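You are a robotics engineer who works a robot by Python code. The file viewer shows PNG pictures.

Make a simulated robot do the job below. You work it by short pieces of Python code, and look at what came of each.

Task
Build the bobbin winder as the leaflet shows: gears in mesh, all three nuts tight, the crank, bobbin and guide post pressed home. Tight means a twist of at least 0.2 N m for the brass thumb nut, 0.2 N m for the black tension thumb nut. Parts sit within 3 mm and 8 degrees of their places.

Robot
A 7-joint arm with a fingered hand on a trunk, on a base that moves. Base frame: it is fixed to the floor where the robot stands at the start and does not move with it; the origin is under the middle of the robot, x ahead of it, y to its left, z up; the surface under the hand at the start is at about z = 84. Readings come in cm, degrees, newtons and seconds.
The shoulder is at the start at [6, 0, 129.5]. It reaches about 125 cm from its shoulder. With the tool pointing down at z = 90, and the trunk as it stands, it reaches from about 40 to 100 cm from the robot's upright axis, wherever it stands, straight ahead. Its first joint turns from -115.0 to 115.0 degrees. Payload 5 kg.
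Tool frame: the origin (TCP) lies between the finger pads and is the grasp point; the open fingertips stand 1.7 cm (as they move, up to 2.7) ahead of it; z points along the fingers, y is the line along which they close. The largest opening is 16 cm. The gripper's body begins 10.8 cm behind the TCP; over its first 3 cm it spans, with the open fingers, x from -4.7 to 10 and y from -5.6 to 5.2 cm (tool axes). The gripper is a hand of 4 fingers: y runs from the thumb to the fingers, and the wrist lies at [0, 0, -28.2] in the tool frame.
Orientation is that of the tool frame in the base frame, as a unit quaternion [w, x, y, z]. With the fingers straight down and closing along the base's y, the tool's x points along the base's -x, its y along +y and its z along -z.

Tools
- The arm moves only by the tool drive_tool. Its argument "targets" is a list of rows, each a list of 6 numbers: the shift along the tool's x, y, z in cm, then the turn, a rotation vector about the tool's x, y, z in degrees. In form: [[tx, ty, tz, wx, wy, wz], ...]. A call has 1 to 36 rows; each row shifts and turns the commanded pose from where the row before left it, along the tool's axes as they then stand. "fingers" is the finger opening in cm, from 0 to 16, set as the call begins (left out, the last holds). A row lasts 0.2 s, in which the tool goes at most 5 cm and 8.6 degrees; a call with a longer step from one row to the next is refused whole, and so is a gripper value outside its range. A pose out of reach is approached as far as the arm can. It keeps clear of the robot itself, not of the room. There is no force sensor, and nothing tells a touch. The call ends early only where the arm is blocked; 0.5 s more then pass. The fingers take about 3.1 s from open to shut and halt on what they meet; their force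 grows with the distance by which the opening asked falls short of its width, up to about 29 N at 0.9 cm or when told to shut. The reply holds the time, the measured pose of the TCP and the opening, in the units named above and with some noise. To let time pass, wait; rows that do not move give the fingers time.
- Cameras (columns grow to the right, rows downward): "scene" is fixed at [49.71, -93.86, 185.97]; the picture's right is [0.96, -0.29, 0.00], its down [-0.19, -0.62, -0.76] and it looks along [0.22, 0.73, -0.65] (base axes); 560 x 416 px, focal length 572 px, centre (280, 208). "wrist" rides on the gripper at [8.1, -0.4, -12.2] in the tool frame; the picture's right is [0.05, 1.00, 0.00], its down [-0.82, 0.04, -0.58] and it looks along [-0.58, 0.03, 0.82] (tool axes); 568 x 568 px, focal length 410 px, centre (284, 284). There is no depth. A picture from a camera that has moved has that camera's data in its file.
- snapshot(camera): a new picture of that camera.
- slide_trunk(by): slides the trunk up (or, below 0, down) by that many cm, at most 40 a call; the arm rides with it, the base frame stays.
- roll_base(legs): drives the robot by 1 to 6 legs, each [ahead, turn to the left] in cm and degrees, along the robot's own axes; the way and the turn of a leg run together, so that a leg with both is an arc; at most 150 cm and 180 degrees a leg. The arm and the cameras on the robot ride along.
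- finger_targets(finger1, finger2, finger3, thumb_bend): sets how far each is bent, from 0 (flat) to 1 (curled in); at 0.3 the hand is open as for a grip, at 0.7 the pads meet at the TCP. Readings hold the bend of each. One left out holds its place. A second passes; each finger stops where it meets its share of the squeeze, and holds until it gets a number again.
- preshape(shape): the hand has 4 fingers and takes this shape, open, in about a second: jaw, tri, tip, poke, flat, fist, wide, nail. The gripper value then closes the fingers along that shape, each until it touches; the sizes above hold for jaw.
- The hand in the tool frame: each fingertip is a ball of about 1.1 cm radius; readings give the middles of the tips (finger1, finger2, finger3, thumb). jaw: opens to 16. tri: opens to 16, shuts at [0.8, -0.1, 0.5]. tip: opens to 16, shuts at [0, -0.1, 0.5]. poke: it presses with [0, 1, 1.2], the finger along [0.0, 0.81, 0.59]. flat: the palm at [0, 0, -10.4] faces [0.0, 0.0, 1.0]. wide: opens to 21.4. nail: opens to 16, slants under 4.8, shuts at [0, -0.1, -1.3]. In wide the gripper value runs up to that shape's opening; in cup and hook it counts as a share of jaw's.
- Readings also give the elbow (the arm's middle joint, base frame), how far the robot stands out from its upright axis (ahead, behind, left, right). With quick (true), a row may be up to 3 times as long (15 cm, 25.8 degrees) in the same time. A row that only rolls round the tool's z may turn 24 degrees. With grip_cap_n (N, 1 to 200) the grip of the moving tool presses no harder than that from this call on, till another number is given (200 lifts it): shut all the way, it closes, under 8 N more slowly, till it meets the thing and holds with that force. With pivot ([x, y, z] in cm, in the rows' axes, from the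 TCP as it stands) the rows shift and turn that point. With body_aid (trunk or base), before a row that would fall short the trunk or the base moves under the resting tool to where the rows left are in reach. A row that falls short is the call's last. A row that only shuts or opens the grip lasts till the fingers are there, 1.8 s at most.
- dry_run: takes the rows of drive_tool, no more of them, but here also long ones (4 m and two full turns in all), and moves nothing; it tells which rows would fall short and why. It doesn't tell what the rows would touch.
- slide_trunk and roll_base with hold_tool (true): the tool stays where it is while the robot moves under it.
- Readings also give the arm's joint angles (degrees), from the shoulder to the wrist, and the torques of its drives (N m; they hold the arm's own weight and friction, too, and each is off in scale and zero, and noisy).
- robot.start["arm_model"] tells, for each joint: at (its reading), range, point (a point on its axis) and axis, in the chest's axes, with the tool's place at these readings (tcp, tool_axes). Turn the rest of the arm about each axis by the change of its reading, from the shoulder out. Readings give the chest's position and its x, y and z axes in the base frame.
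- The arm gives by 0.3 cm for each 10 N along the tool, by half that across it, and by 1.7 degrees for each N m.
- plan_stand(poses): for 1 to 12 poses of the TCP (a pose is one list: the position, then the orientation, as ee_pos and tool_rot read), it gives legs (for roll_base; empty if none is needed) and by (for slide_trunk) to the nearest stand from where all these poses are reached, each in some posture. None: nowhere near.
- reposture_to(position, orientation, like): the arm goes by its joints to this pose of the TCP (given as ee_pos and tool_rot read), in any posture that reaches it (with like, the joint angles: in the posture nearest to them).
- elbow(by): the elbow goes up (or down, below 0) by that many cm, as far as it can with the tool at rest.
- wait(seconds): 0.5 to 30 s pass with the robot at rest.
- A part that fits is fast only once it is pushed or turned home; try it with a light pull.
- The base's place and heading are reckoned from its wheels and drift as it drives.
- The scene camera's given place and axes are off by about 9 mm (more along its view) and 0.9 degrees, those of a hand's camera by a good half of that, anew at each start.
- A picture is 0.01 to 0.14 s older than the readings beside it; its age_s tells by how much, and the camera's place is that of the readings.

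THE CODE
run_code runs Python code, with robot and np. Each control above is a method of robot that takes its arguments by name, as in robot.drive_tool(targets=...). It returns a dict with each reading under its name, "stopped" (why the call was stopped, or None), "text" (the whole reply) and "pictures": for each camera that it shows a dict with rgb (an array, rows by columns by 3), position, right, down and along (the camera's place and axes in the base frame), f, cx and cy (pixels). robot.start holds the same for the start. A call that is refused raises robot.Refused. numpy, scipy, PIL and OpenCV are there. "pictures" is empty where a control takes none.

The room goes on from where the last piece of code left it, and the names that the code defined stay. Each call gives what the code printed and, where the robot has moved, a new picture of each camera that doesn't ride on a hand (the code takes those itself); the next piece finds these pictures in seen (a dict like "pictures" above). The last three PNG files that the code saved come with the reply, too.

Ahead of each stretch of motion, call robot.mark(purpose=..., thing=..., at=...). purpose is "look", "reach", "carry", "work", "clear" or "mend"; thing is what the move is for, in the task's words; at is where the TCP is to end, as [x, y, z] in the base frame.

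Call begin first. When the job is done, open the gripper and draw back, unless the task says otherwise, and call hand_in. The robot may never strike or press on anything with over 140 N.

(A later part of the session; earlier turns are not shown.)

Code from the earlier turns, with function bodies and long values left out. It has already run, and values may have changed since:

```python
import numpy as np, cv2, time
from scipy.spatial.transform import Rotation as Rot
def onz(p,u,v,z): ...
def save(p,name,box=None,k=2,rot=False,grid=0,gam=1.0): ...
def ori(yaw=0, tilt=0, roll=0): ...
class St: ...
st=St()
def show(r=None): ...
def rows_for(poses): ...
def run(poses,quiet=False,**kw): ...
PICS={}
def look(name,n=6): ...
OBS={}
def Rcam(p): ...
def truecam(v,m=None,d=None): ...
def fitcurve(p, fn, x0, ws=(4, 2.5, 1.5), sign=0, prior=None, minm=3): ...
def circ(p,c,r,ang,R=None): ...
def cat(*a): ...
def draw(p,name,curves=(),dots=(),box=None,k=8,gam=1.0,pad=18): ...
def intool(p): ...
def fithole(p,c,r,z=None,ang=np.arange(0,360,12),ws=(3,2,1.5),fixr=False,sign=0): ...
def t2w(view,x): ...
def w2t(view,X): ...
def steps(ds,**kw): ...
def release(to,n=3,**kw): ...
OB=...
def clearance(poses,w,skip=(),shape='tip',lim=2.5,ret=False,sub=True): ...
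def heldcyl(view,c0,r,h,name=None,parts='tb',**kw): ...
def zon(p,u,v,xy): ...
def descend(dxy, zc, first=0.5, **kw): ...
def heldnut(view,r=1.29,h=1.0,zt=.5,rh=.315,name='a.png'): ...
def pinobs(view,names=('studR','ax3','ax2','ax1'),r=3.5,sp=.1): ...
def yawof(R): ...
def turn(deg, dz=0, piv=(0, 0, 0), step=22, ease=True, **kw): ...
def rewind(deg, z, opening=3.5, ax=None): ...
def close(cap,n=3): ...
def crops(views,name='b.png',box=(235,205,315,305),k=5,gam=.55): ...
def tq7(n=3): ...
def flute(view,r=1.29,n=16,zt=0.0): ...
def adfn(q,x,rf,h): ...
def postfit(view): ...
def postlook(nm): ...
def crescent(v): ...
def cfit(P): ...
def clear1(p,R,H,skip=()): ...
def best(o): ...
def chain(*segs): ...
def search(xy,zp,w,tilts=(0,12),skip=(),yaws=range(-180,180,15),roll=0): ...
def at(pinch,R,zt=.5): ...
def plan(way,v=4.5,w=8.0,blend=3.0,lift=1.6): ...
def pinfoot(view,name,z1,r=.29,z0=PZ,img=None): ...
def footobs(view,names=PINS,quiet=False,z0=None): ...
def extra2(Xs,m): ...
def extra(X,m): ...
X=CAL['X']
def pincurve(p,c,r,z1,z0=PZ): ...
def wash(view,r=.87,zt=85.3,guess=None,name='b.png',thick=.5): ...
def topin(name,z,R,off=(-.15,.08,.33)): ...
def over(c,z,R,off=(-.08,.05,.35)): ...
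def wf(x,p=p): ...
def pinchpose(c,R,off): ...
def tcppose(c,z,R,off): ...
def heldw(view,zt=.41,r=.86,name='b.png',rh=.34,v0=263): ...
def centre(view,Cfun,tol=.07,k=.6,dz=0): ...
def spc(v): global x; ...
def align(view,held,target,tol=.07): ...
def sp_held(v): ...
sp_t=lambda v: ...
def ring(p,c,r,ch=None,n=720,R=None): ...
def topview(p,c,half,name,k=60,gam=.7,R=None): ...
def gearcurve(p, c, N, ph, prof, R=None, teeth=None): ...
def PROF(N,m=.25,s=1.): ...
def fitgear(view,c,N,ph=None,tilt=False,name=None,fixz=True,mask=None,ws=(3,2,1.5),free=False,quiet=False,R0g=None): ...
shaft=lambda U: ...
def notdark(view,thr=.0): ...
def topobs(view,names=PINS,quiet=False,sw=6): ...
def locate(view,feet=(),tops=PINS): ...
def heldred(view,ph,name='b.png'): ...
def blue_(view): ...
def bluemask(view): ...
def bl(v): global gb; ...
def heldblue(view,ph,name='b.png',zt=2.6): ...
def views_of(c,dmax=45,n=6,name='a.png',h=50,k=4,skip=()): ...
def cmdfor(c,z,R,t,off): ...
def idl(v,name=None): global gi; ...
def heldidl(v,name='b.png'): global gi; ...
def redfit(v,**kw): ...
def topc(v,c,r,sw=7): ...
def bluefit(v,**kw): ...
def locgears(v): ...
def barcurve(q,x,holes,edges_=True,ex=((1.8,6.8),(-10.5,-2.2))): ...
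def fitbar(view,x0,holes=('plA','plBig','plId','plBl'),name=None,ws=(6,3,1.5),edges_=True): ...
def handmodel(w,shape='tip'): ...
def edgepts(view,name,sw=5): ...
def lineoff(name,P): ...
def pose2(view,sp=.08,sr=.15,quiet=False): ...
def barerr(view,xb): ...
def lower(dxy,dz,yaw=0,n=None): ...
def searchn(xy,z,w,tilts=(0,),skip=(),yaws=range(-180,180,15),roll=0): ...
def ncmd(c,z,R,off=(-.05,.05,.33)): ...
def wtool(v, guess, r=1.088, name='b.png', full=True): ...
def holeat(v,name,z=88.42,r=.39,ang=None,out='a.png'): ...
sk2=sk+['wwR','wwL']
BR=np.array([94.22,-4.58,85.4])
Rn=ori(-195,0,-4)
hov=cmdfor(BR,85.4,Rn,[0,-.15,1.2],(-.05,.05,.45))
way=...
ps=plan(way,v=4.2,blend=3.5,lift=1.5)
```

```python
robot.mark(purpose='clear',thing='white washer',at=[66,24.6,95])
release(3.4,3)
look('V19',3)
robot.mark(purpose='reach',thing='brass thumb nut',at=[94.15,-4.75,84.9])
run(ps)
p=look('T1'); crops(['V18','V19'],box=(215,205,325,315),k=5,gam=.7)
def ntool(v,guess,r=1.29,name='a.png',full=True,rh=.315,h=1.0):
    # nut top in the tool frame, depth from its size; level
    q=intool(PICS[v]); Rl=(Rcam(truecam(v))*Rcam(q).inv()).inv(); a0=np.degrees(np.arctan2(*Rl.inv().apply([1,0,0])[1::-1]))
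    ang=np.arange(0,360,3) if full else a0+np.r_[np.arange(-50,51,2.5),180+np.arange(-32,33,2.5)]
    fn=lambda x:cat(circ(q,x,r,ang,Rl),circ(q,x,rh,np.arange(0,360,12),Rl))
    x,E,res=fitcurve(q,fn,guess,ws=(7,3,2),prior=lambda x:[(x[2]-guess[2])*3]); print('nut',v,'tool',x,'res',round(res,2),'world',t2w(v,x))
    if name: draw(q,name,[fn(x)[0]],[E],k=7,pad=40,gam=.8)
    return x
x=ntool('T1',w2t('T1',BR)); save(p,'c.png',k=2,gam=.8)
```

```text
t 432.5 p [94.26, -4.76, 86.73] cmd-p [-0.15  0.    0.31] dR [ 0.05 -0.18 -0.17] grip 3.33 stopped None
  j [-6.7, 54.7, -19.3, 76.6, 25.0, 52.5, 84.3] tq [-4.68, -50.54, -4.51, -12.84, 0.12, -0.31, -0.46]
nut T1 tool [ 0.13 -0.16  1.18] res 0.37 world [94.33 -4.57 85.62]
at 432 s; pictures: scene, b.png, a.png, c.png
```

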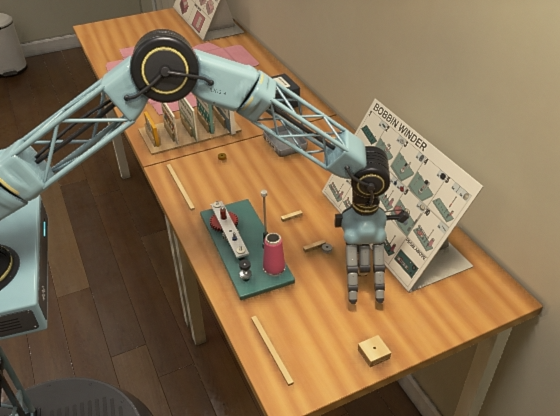

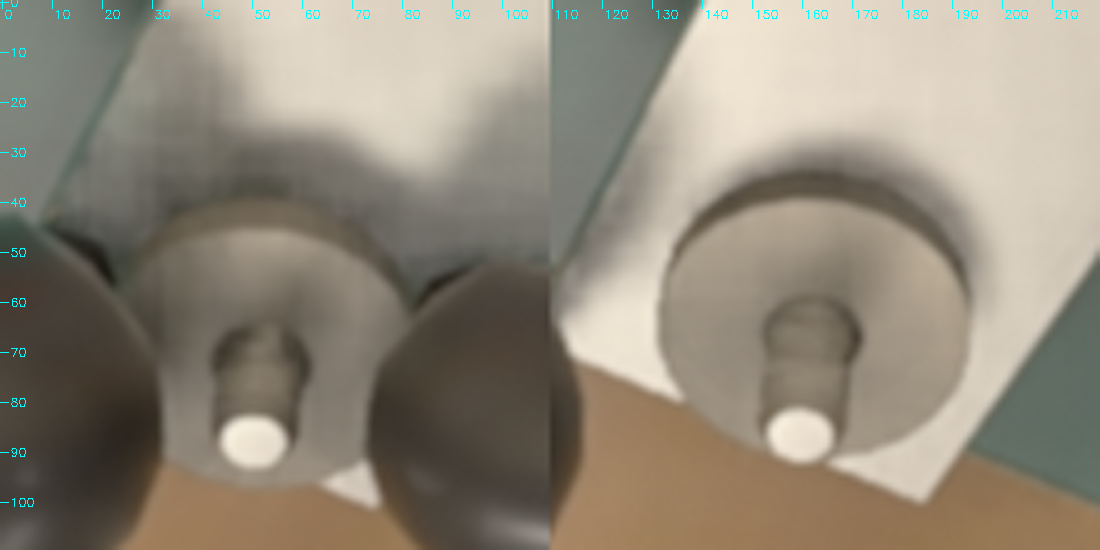

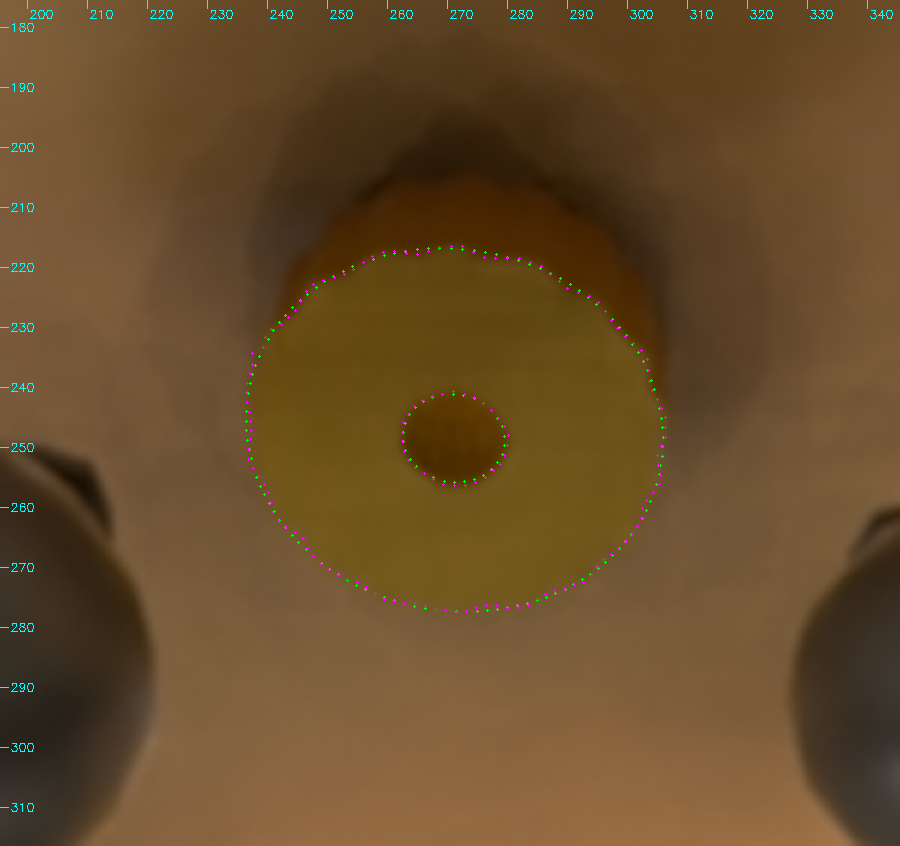

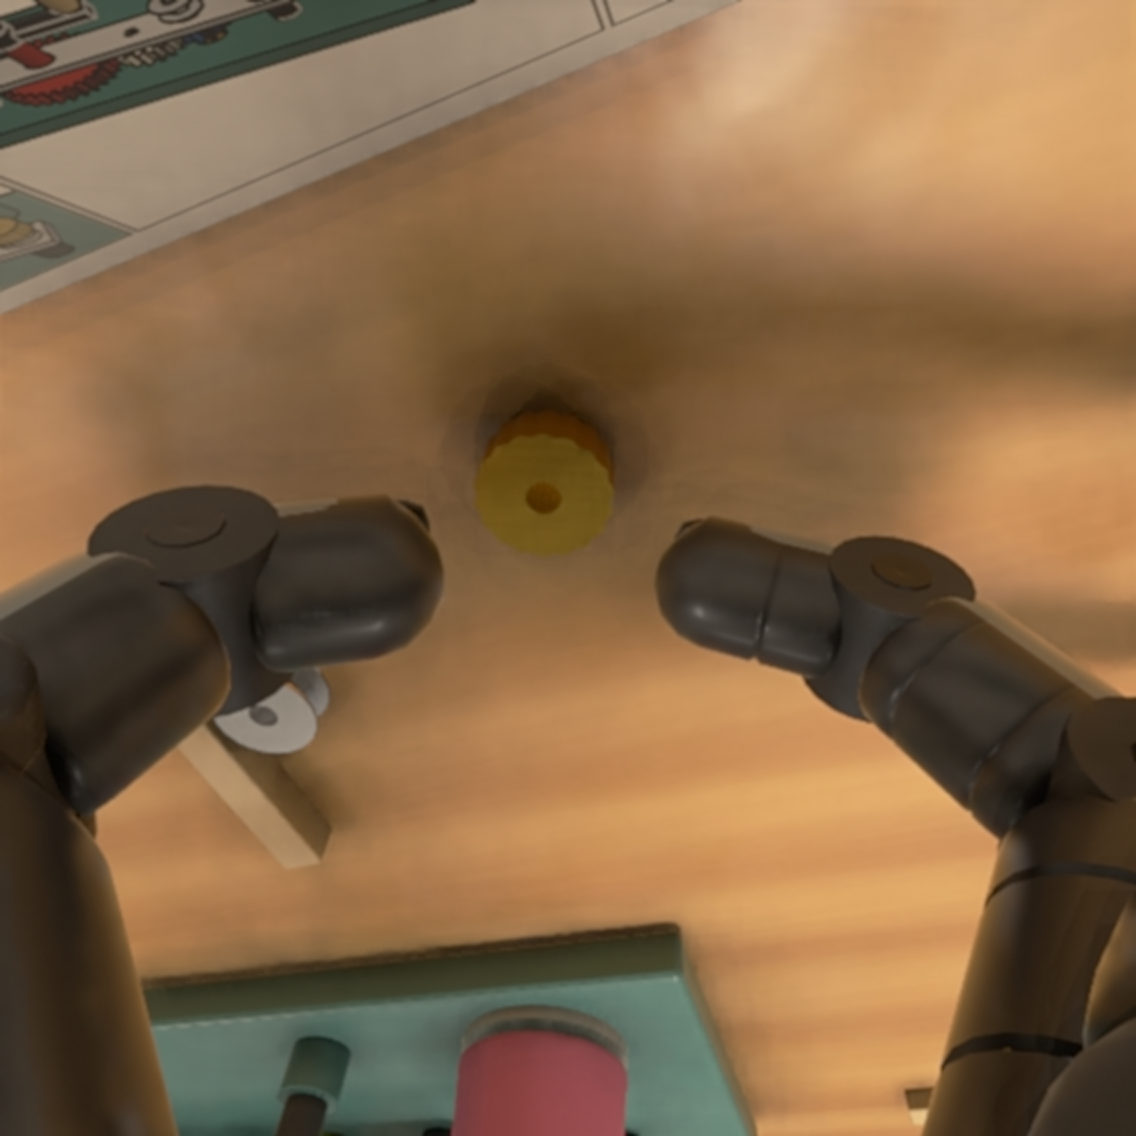

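```python
x=ntool('T1',[0,-.16,1.35],r=1.303,name=None)
d=st.cR.apply(x-[0,-.15,-.47]); print(d)
lower(d[:2]*.7,d[2])
p=look('T2'); x=ntool('T2',[0,-.15,-.47],r=1.303)
```

```text
nut T1 tool [ 0.06 -0.16  1.31] res 0.39 world [94.26 -4.54 85.49]
[ 0.09  0.12 -1.77]
t 433.5 p [94.21, -4.7, 84.88] cmd-p [-0.04  0.03  0.38] dR [ 0.05 -0.18 -0.06] grip 3.33 stopped None
  j [-6.5, 56.0, -19.0, 76.5, 25.3, 51.3, 84.1] tq [-3.58, -51.56, -4.68, -14.34, 0.11, -0.34, -0.56]
nut T2 tool [ 0.03 -0.23 -0.44] res 0.39 world [94.24 -4.55 85.45]
at 434 s; pictures: scene, a.png
```

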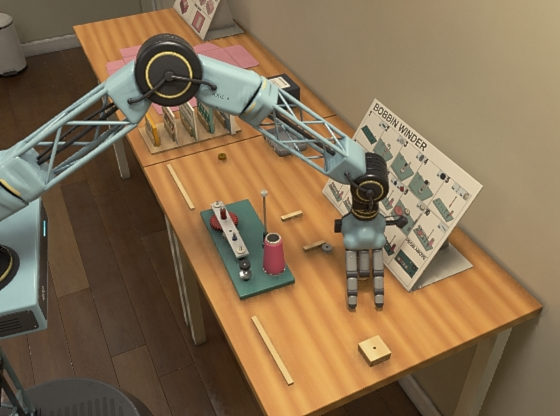

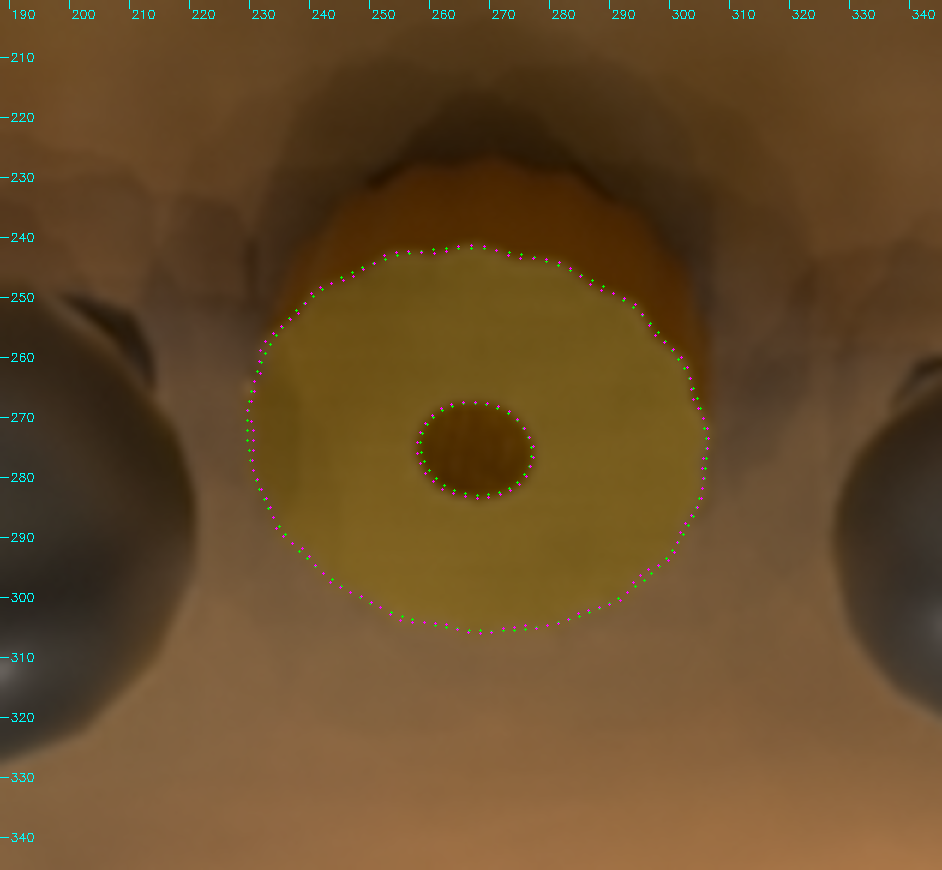

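```python
close(8,3); show()
p=look('T3'); x=ntool('T3',[0,-.2,-.45],r=1.303,full=False); print(st.r['fingertips'])
top,foot=heldnut('T3',r=1.303,zt=-.44,name='b.png')
```

```text
t 435.6 p [94.19, -4.96, 85.15] cmd-p [-0.02  0.29  0.11] dR [ 0.86 -0.18  0.06] grip 1.49 stopped None
  j [-7.0, 55.9, -19.6, 76.4, 24.8, 51.3, 84.7] tq [-5.58, -47.54, -1.76, -12.38, 0.84, -0.09, -0.55]
nut T3 tool [ 0.05 -0.33 -0.43] res 0.33 world [94.23 -4.64 85.53]
[[3.03, 10.99, -0.3], [-0.05, 1.75, -1.1], [-3.0, 10.79, -0.34], [-0.01, -2.44, -1.28]]
T3 hole [ 1.05  0.25 -0.44] 0.856 top [ 1.01  0.22 -0.31] lean deg [ 10.4  -16.63] foot [0.72 0.05 0.63] res 0.63
at 436 s; pictures: scene, a.png, b.png
```

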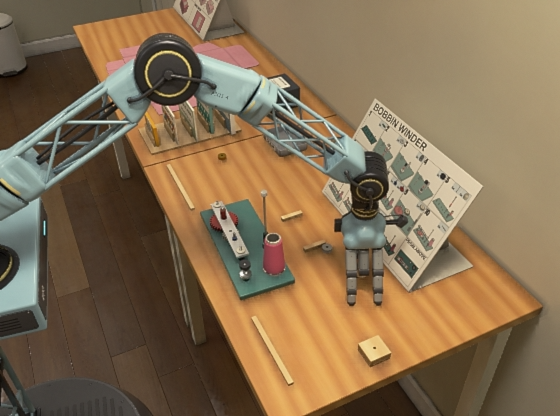

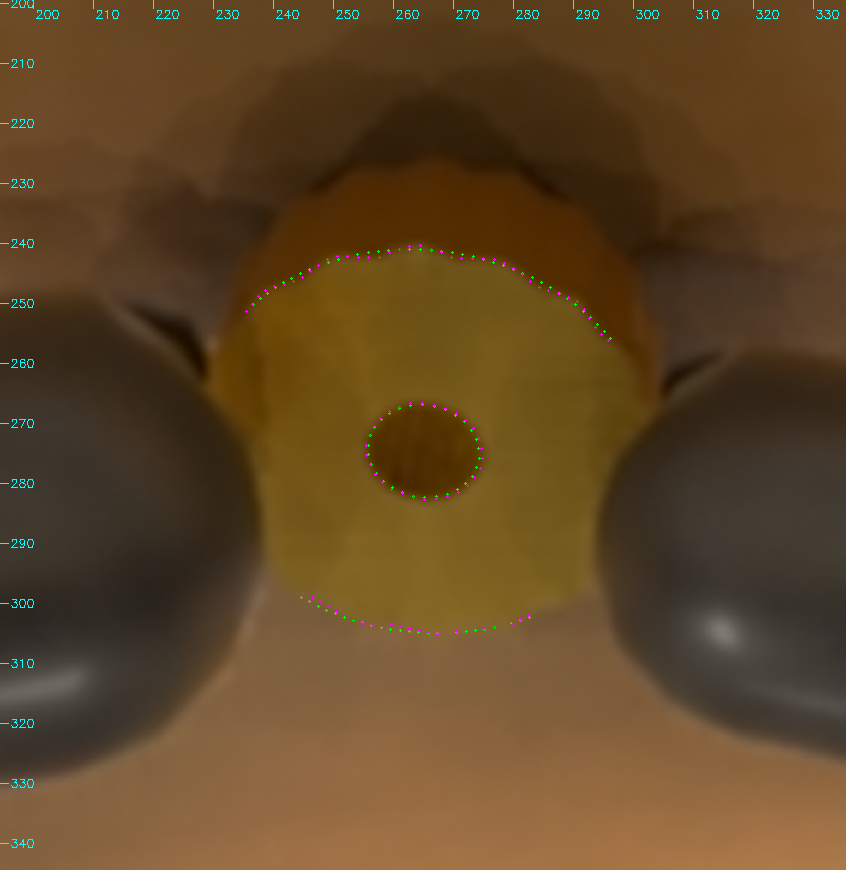

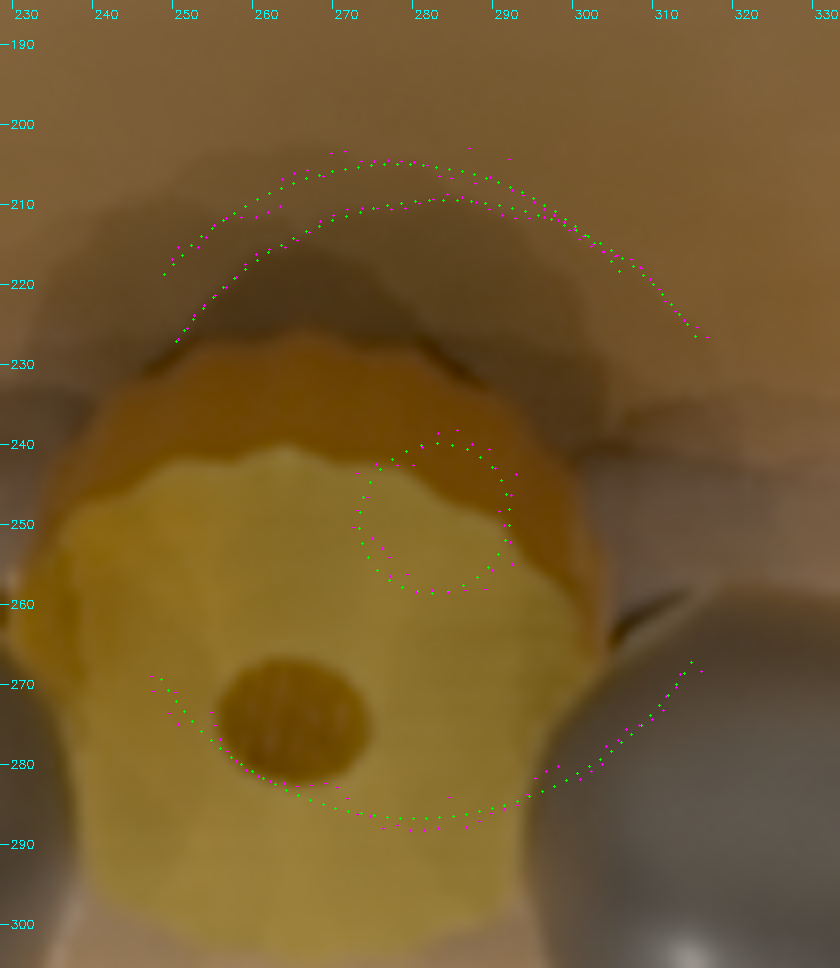

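```python
tgL=np.array([*X['studLt'][:2],90.4])
robot.mark(purpose='carry',thing='brass thumb nut',at=[float(v) for v in tgL])
steps([(0,0,.3),(0,0,.5),(0,0,.4)])
p=look('T4')
def nheld(v,guess,r=1.303,h=1.0,rh=.315,name='a.png',lean0=None):
    # held nut: top, lean; the foot of the bore (1.3 below the top) in the tool frame and in the world
    q=intool(PICS[v]); Rl=(Rcam(truecam(v))*Rcam(q).inv()).inv(); up=Rl.apply([0,0,-1.]); l0=np.array([-up[1],up[0]]) if lean0 is None else np.array(lean0)
    def fn(x):
        R=Rot.from_rotvec([x[3],x[4],0]); c=x[:3]; ax=R.apply([0,0,1.])
        return cat(circ(q,c,rh,np.arange(0,360,12),R),circ(q,c,r,180+np.arange(-32,33,2.),R),circ(q,c,r,np.arange(-55,56,2.),R),circ(q,c+ax*h,r,np.arange(-50,51,2.),R))
    x,E,res=fitcurve(q,fn,[*guess,*l0],ws=(4,2.5,2),prior=lambda x:[(x[2]-guess[2])/.2],minm=1.5)
    R=Rot.from_rotvec([x[3],x[4],0]); ax=R.apply([0,0,1.]); foot=x[:3]+1.3*ax; W0,W1=t2w(v,x[:3]),t2w(v,foot)
    print(v,'top',x[:3],'foot',foot,'world top',W0,'foot',W1,'axis lean (world xy, deg)',np.degrees((W0-W1)[:2]/1.3),'res',round(res,2))
    if name: draw(q,name,[fn(x)[0]],[E],k=8,gam=.7,pad=25)
    return x[:3],foot
nheld('T3',[0.05,-.33,-.43],name=None); top,foot=nheld('T4',[0.05,-.3,-.4]); print(st.r['fingertips'])
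```

```text
t 436.7 p [94.26, -4.68, 86.18] cmd-p [-0.09  0.01  0.28] dR [ 0.17 -0.08 -0.17] grip 1.49 stopped None
  j [-6.7, 55.1, -19.3, 76.5, 25.0, 52.1, 84.4] tq [-2.31, -51.57, -4.09, -14.8, 0.06, -0.21, -0.56]
T3 top [ 0.03 -0.32 -0.4 ] foot [ 0.03 -0.24  0.9 ] world top [94.21 -4.64 85.5 ] foot [94.21 -4.66 84.2 ] axis lean (world xy, deg) [0.05 0.64] res 0.38
T4 top [ 0.   -0.32 -0.36] foot [ 0.01 -0.25  0.93] world top [94.38 -4.39 86.48] foot [94.39 -4.38 85.18] axis lean (world xy, deg) [-0.3  -0.37] res 0.35
[[3.01, 9.6, 0.4], [-0.05, 1.75, -1.1], [-3.06, 9.5, 0.42], [-0.01, -2.44, -1.28]]
at 437 s; pictures: scene, a.png
```

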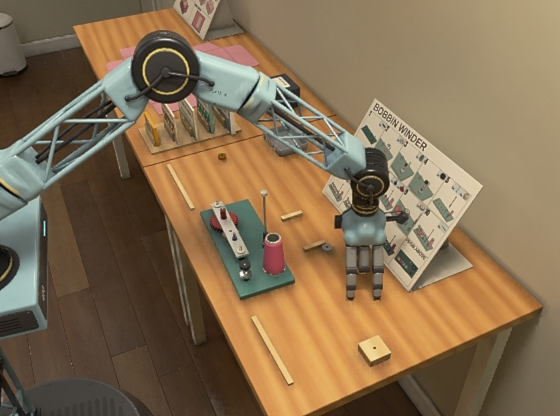

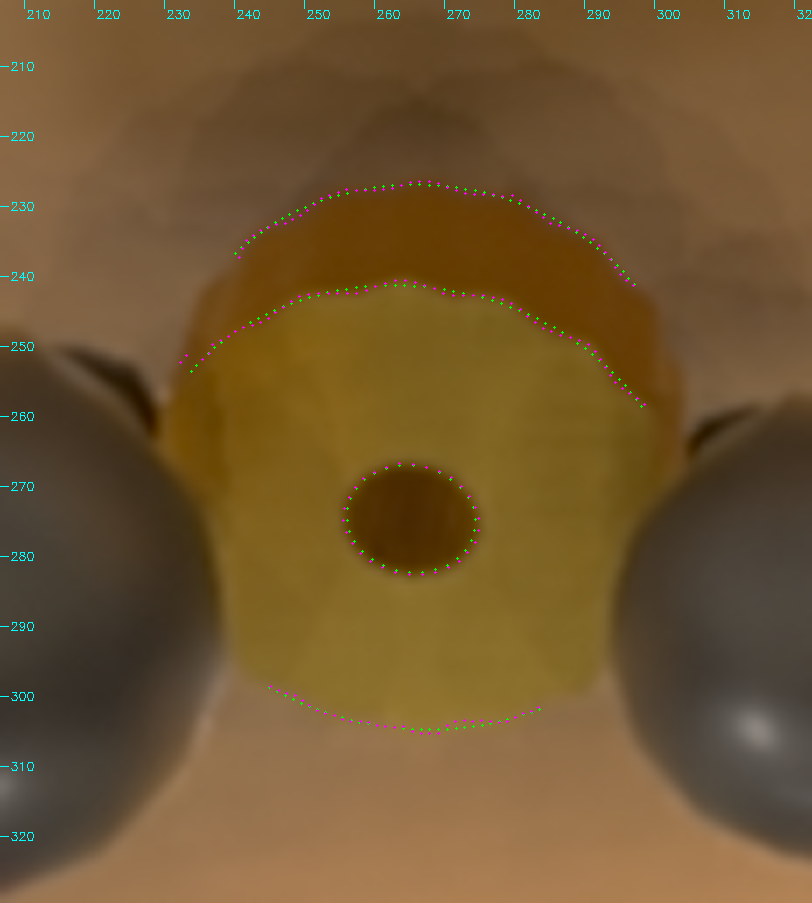

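```python
OB.pop('brassR',None)
R1=ori(-52,0,-4)
tg=cmdfor(X['studLt']+[0,-.04,0],90.55,R1,foot,(-.05,.03,.35)); print(tg)
way=[(st.cp+[-1.5,3,6],ori(-185,0,-4)),(np.array([87.5,14,96.5]),ori(-135,0,-4)),(np.array([77,24,96.5]),ori(-85,0,-4)),(tg+[1,.3,2.8],ori(-56,0,-4)),(tg+[0,0,1],R1),(tg,R1)]
ps=plan(way,v=3.0,w=7.5,blend=3,lift=.8)
clearance([(st.cp,st.cR)]+ps,1.5,skip=['plate','table'],shape='nail',lim=4.5)
print(robot.dry_run(targets=rows_for(ps))['text'][:300])
```

```text
[66.04 24.43 91.81]
clear 25 [('studL', 2.4, 'ftip', 24), ('red', 2.84, 'ttip', 24), ('wwL', 3.14, 'ftip', 24), ('bridge', 3.41, 'ftip', 24), ('leaflet', 3.64, 'cam', 0), ('spL', 4.15, 'ftip', 24)]
every row is in reach
fingertips at the last pose, as now bent (base frame): [[71.8, 32.5, 90.4], [67.5, 25.4, 92.5], [75.4, 27.7, 90.5], [64.3, 22.9, 93.0]]
at 437 s; pictures: scene
```

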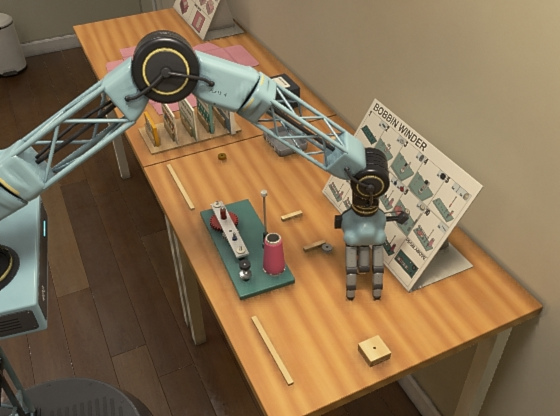

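```python
run(ps)
p=look('T5'); top,foot=nheld('T5',top); save(p,'b.png',k=2,gam=.75)
```

```text
t 442.1 p [66.19, 24.32, 91.58] cmd-p [-0.15  0.11  0.23] dR [-0.02 -0.2   0.11] grip 1.49 stopped None
  j [-16.6, 32.1, 10.5, 112.8, -9.7, 40.1, -4.5] tq [-3.8, -37.25, 2.13, -12.02, -0.01, -0.21, -0.54]
T5 top [-0.02 -0.31 -0.34] foot [ 0.02 -0.24  0.96] world top [65.91 24.18 91.83] foot [65.87 24.21 90.53] axis lean (world xy, deg) [ 1.85 -1.24] res 0.29
at 442 s; pictures: scene, a.png, b.png
```

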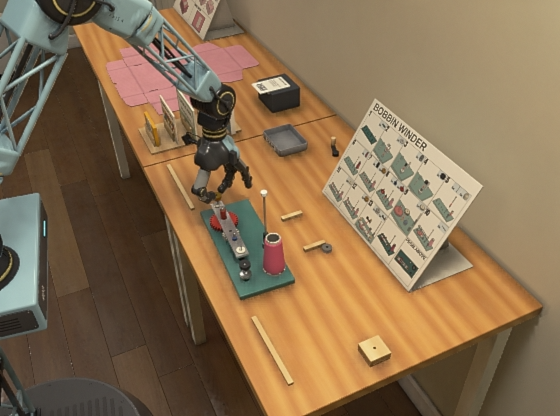

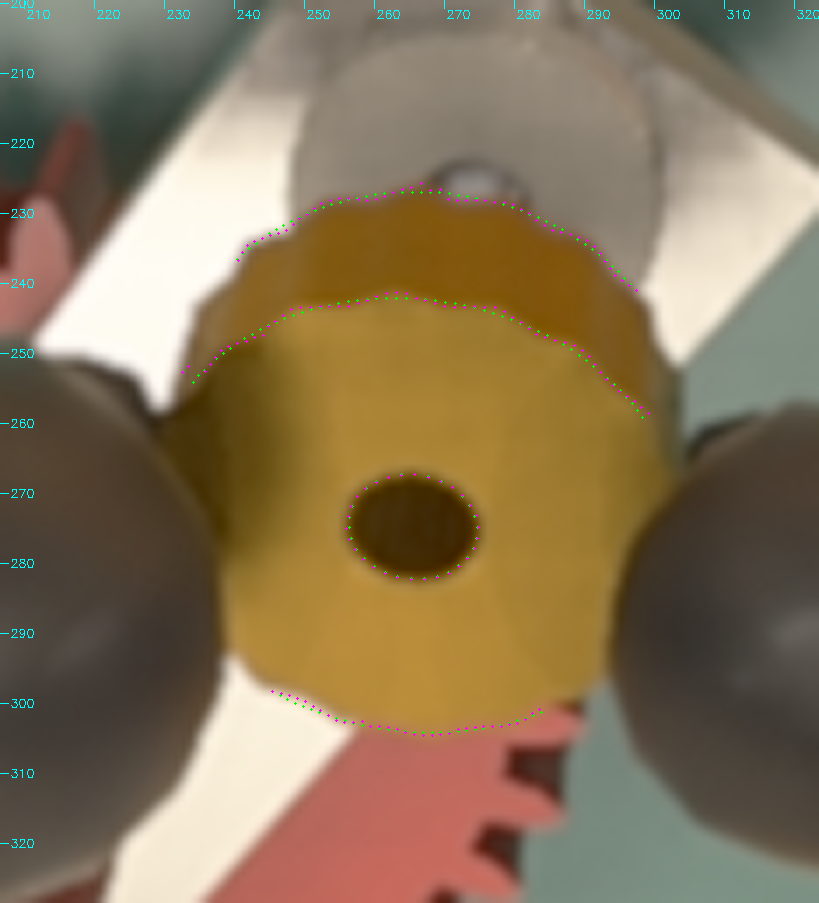

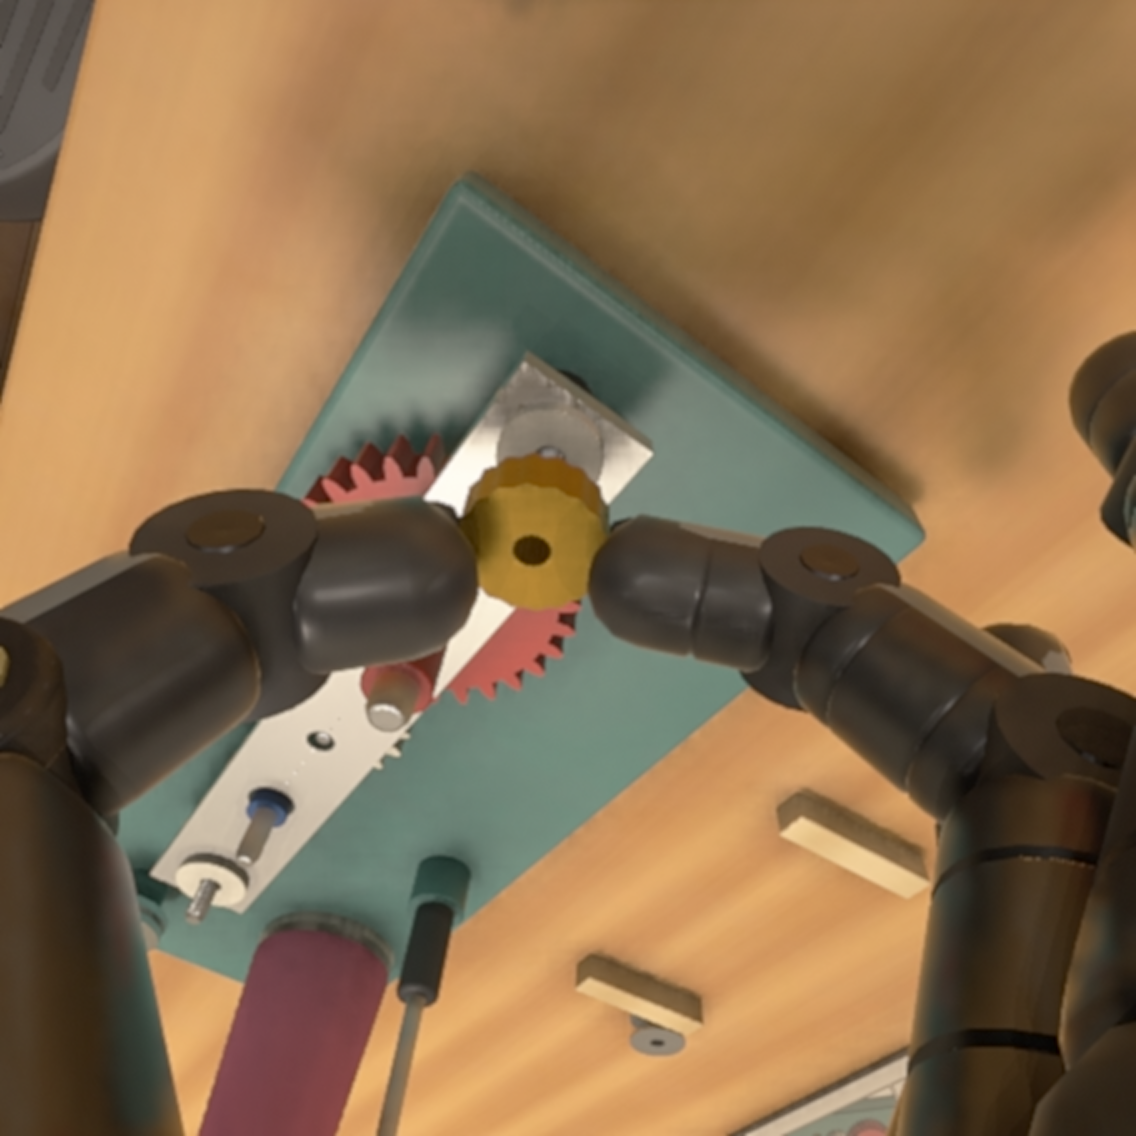

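```python
def washat(v,name,z=88.82,r=1.088,span=100,out='a.png'):
    p=truecam(v); a0=yawof(PICS[v]['cR'])+180; ang=a0+np.arange(-span,span+1,4)
    C,rr,E,res=fithole(p,np.r_[X[name+'f'][:2],z],r,ang=ang,ws=(4,2,1.5),fixr=True)
    C2,r2,_,_=fithole(p,C,r,ang=ang,ws=(2,1.5)); print(name,'washer',C,'res',round(res,2),'free',C2,round(r2,3),'model',X[name+'f'][:2])
    if out: draw(p,out,[circ(p,C,r,np.arange(0,360,6))[0],circ(p,C,.338,np.arange(0,360,15))[0],circ(p,np.r_[X[name+'f'][:2],z],.29,np.arange(0,360,15))[0]],[E],k=12,pad=12,gam=1.0)
    return C
C=washat('T5','studL',out=None); print('foot',t2w('T5',foot))
pose2('T5'); C=washat('T5','studL'); print('foot',t2w('T5',foot))
print(w2t('T5',np.r_[C[:2],t2w('T5',foot)[2]]),foot)
# V19: washer against the stud
q=truecam('V19'); pose2('V19'); C=washat('V19','studL',span=180,out='b.png'); topobs('V19',['studL']); 
if ('V19','studLt') in OBS: print(onz(truecam('V19'),*OBS[('V19','studLt')][:2],90.0))
```

```text
studL washer [65.82 24.36 88.82] res 0.19 free [65.82 24.36 88.82] 1.085 model [65.84 24.26]
foot [65.87 24.21 90.53]
pose2 T5 [-0.04 -0.    0.05 -0.01 -0.01 -0.  ] {'front': 22, 'back': 46, 'left': 3} cost 0.8 tcp [66.09 24.37 91.52]
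studL washer [65.79 24.33 88.82] res 0.18 free [65.79 24.33 88.82] 1.088 model [65.84 24.26]
foot [65.83 24.21 90.58]
[ 0.15 -0.19  0.96] [ 0.02 -0.24  0.96]
pose2 V19 [-0.04 -0.1   0.06 -0.04 -0.02  0.02] {'front': 20, 'back': 14, 'left': 42} cost 1.4 tcp [65.57 24.12 88.68]
studL washer [65.79 24.25 88.82] res 0.19 free [65.79 24.26 88.82] 1.096 model [65.84 24.26]
tops V19 [('studL', [0.8, -0.3])]
[65.83 24.23 90.  ]
at 442 s; pictures: a.png, b.png
```

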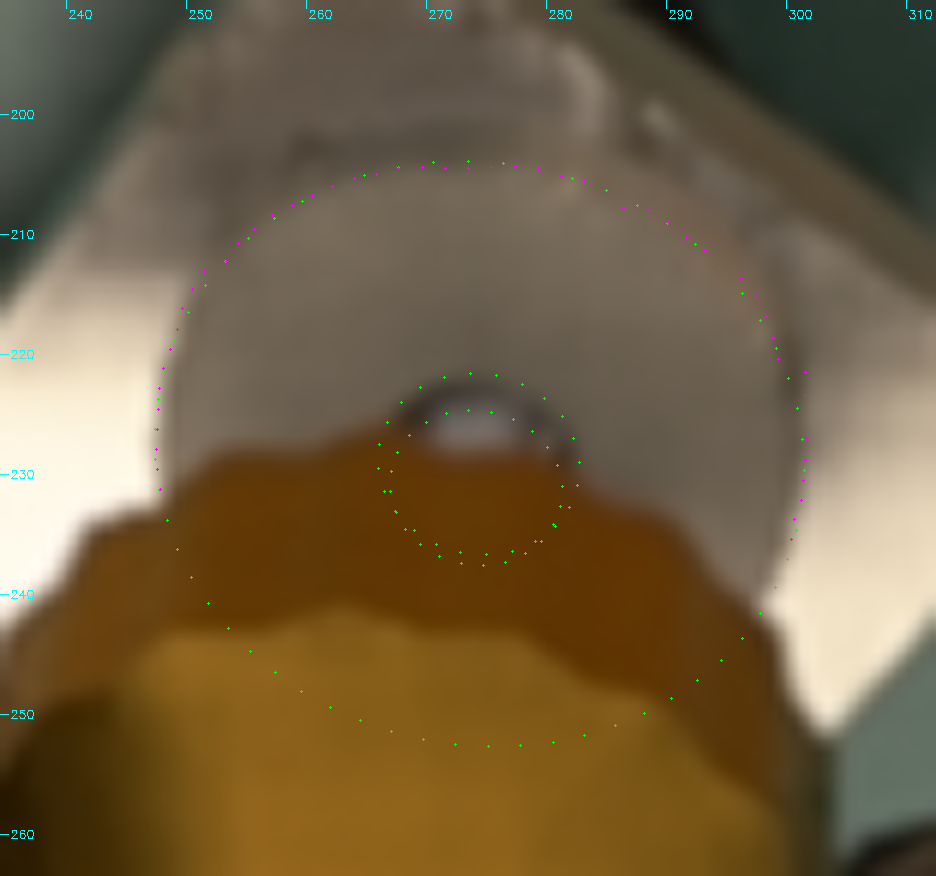

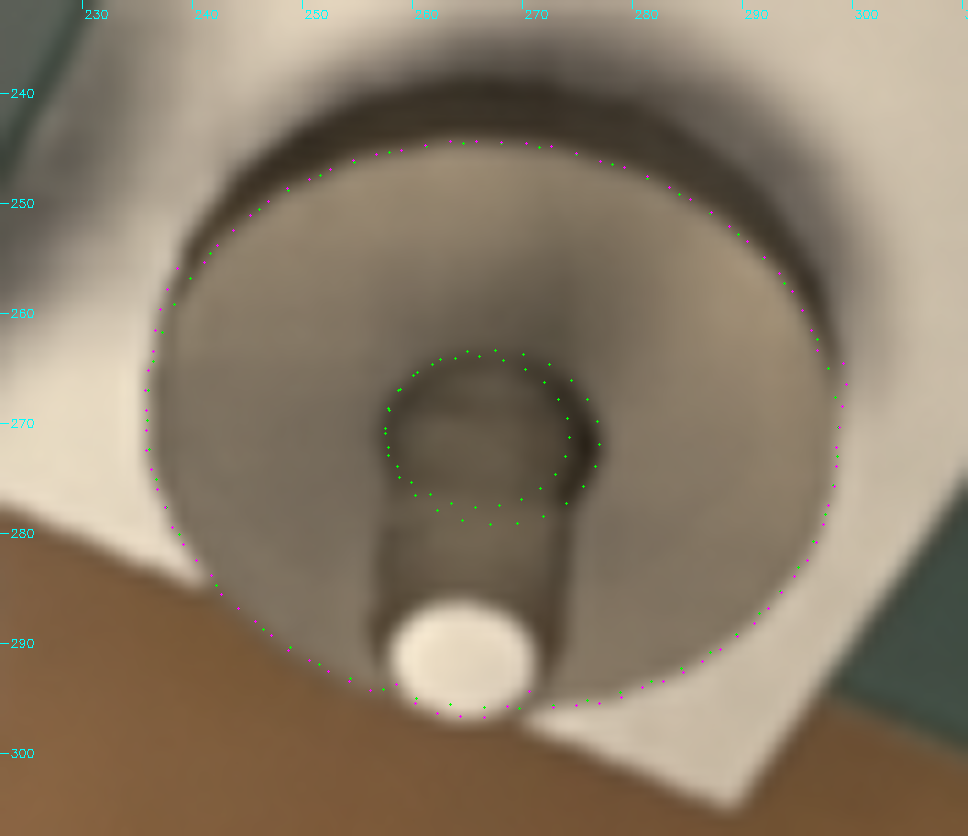

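```python
lower((-.01,.03),-.9)
p=look('T6'); top,foot=nheld('T6',top); pose2('T6'); print('foot',t2w('T6',foot),'top',t2w('T6',top)); crops(['T5','T6'],box=(220,195,320,315),k=5,gam=.7)
```

```text
t 443.1 p [66.08, 24.26, 90.58] cmd-p [-0.05  0.2   0.33] dR [0.14 0.11 0.25] grip 1.5 stopped None
  j [-17.2, 32.8, 10.0, 113.2, -10.2, 38.7, -3.8] tq [-4.23, -38.12, 2.72, -11.35, -0.01, -0.08, -0.65]
T6 top [ 0.03 -0.31 -0.41] foot [ 0.02 -0.23  0.88] world top [66.   24.23 90.91] foot [66.   24.22 89.61] axis lean (world xy, deg) [-0.1   0.31] res 0.35
pose2 T6 [-0.12 -0.01  0.07  0.01 -0.   -0.04] {'front': 18, 'back': 47, 'left': 3} cost 1.5 tcp [66.12 24.37 90.54]
foot [65.88 24.22 89.67] top [65.88 24.22 90.97]
at 443 s; pictures: scene, a.png, b.png
```

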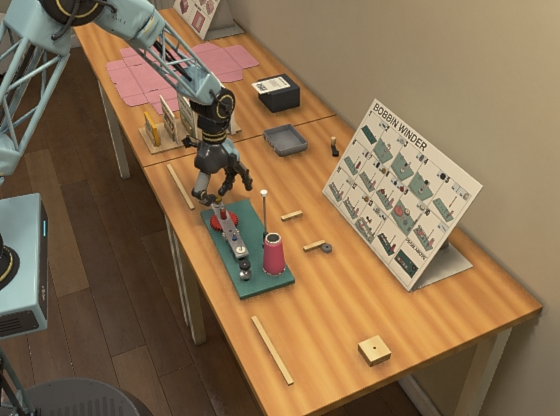

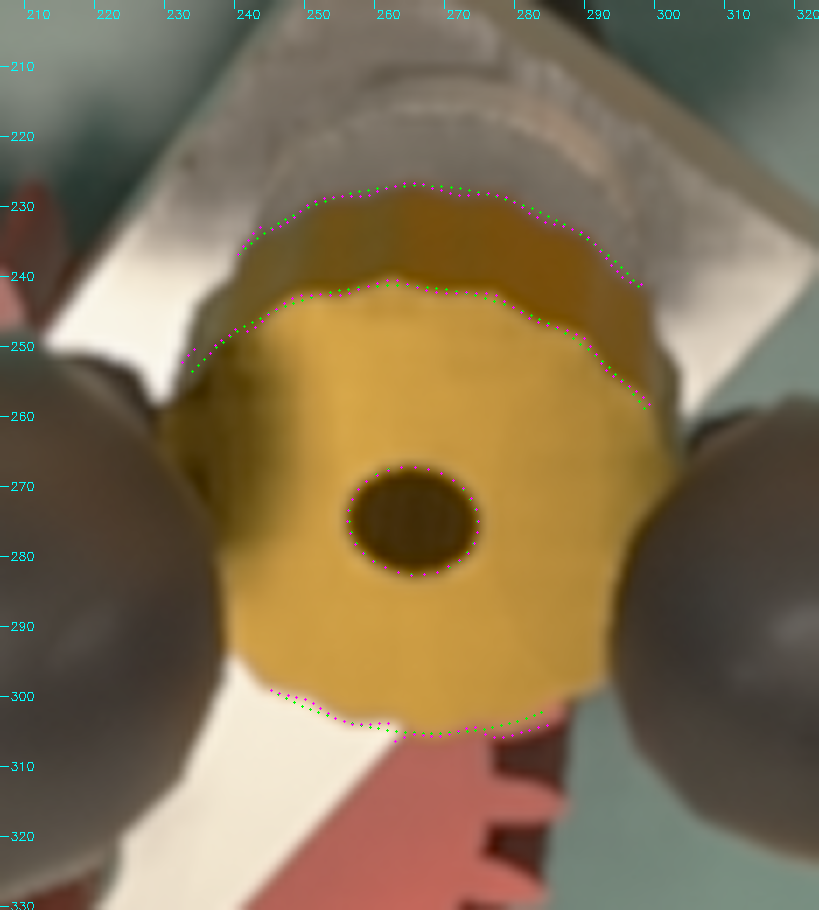

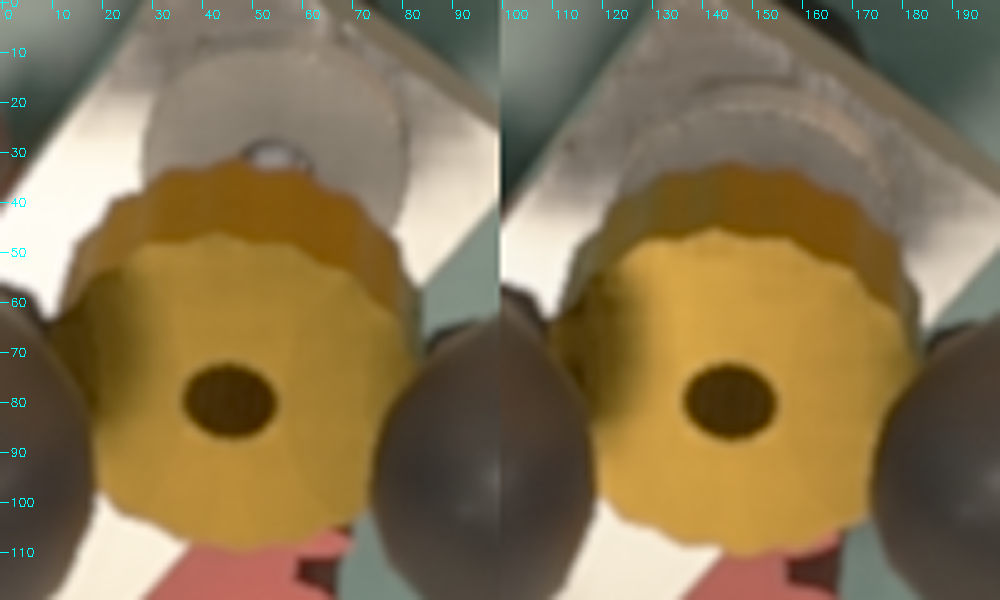

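```python
robot.mark(purpose='work',thing='brass thumb nut',at=[65.9,24.2,90.4])
def twist(deg,dz0=0,dz1=0,piv=(0,-.28,0),step=8.,**kw):
    c=st.cp+st.cR.apply(piv); n=int(np.ceil(abs(deg)/step))+1; wt=np.ones(n)
    if n>2: wt[0]=wt[-1]=.5
    f=np.cumsum(wt)/wt.sum(); ps=[]
    for i,t in enumerate(f):
        D=Rot.from_euler('z',-deg*t,degrees=True); ps.append((c+D.apply(st.cp-c)+[0,0,dz0*min(1,(i+1)/2)+dz1*t],D*st.cR))
    return run(ps,**kw)
twist(76,dz0=-.25,dz1=-.03,piv=(.02,-.28,0))
p=look('T7'); top,foot=nheld('T7',top); pose2('T7'); print('foot',t2w('T7',foot),'top',t2w('T7',top)); crops(['T6','T7'],box=(220,195,320,315),k=5,gam=.7); save(p,'c.png',k=2,gam=.75)
```

```text
t 445.6 p [66.16, 23.97, 90.24] cmd-p [-0.16  0.15  0.39] dR [-0.08  0.   -0.1 ] grip 1.49 stopped None
  j [-27.1, 32.0, -5.4, 114.8, 11.0, 35.9, 51.2] tq [-3.57, -37.53, 0.28, -11.2, -0.13, -0.15, -0.62]
T7 top [ 0.04 -0.3  -0.43] foot [ 0.03 -0.25  0.87] world top [65.94 24.28 90.87] foot [65.9  24.29 89.57] axis lean (world xy, deg) [ 1.66 -0.55] res 0.36
pose2 T7 [-0.06 -0.13 -0.06  0.02  0.02  0.07] {'front': 41, 'back': 21, 'left': 6} cost 3.2 tcp [66.06 23.94 90.36]
foot [65.84 24.16 89.51] top [65.87 24.15 90.81]
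at 446 s; pictures: scene, a.png, b.png, c.png
```

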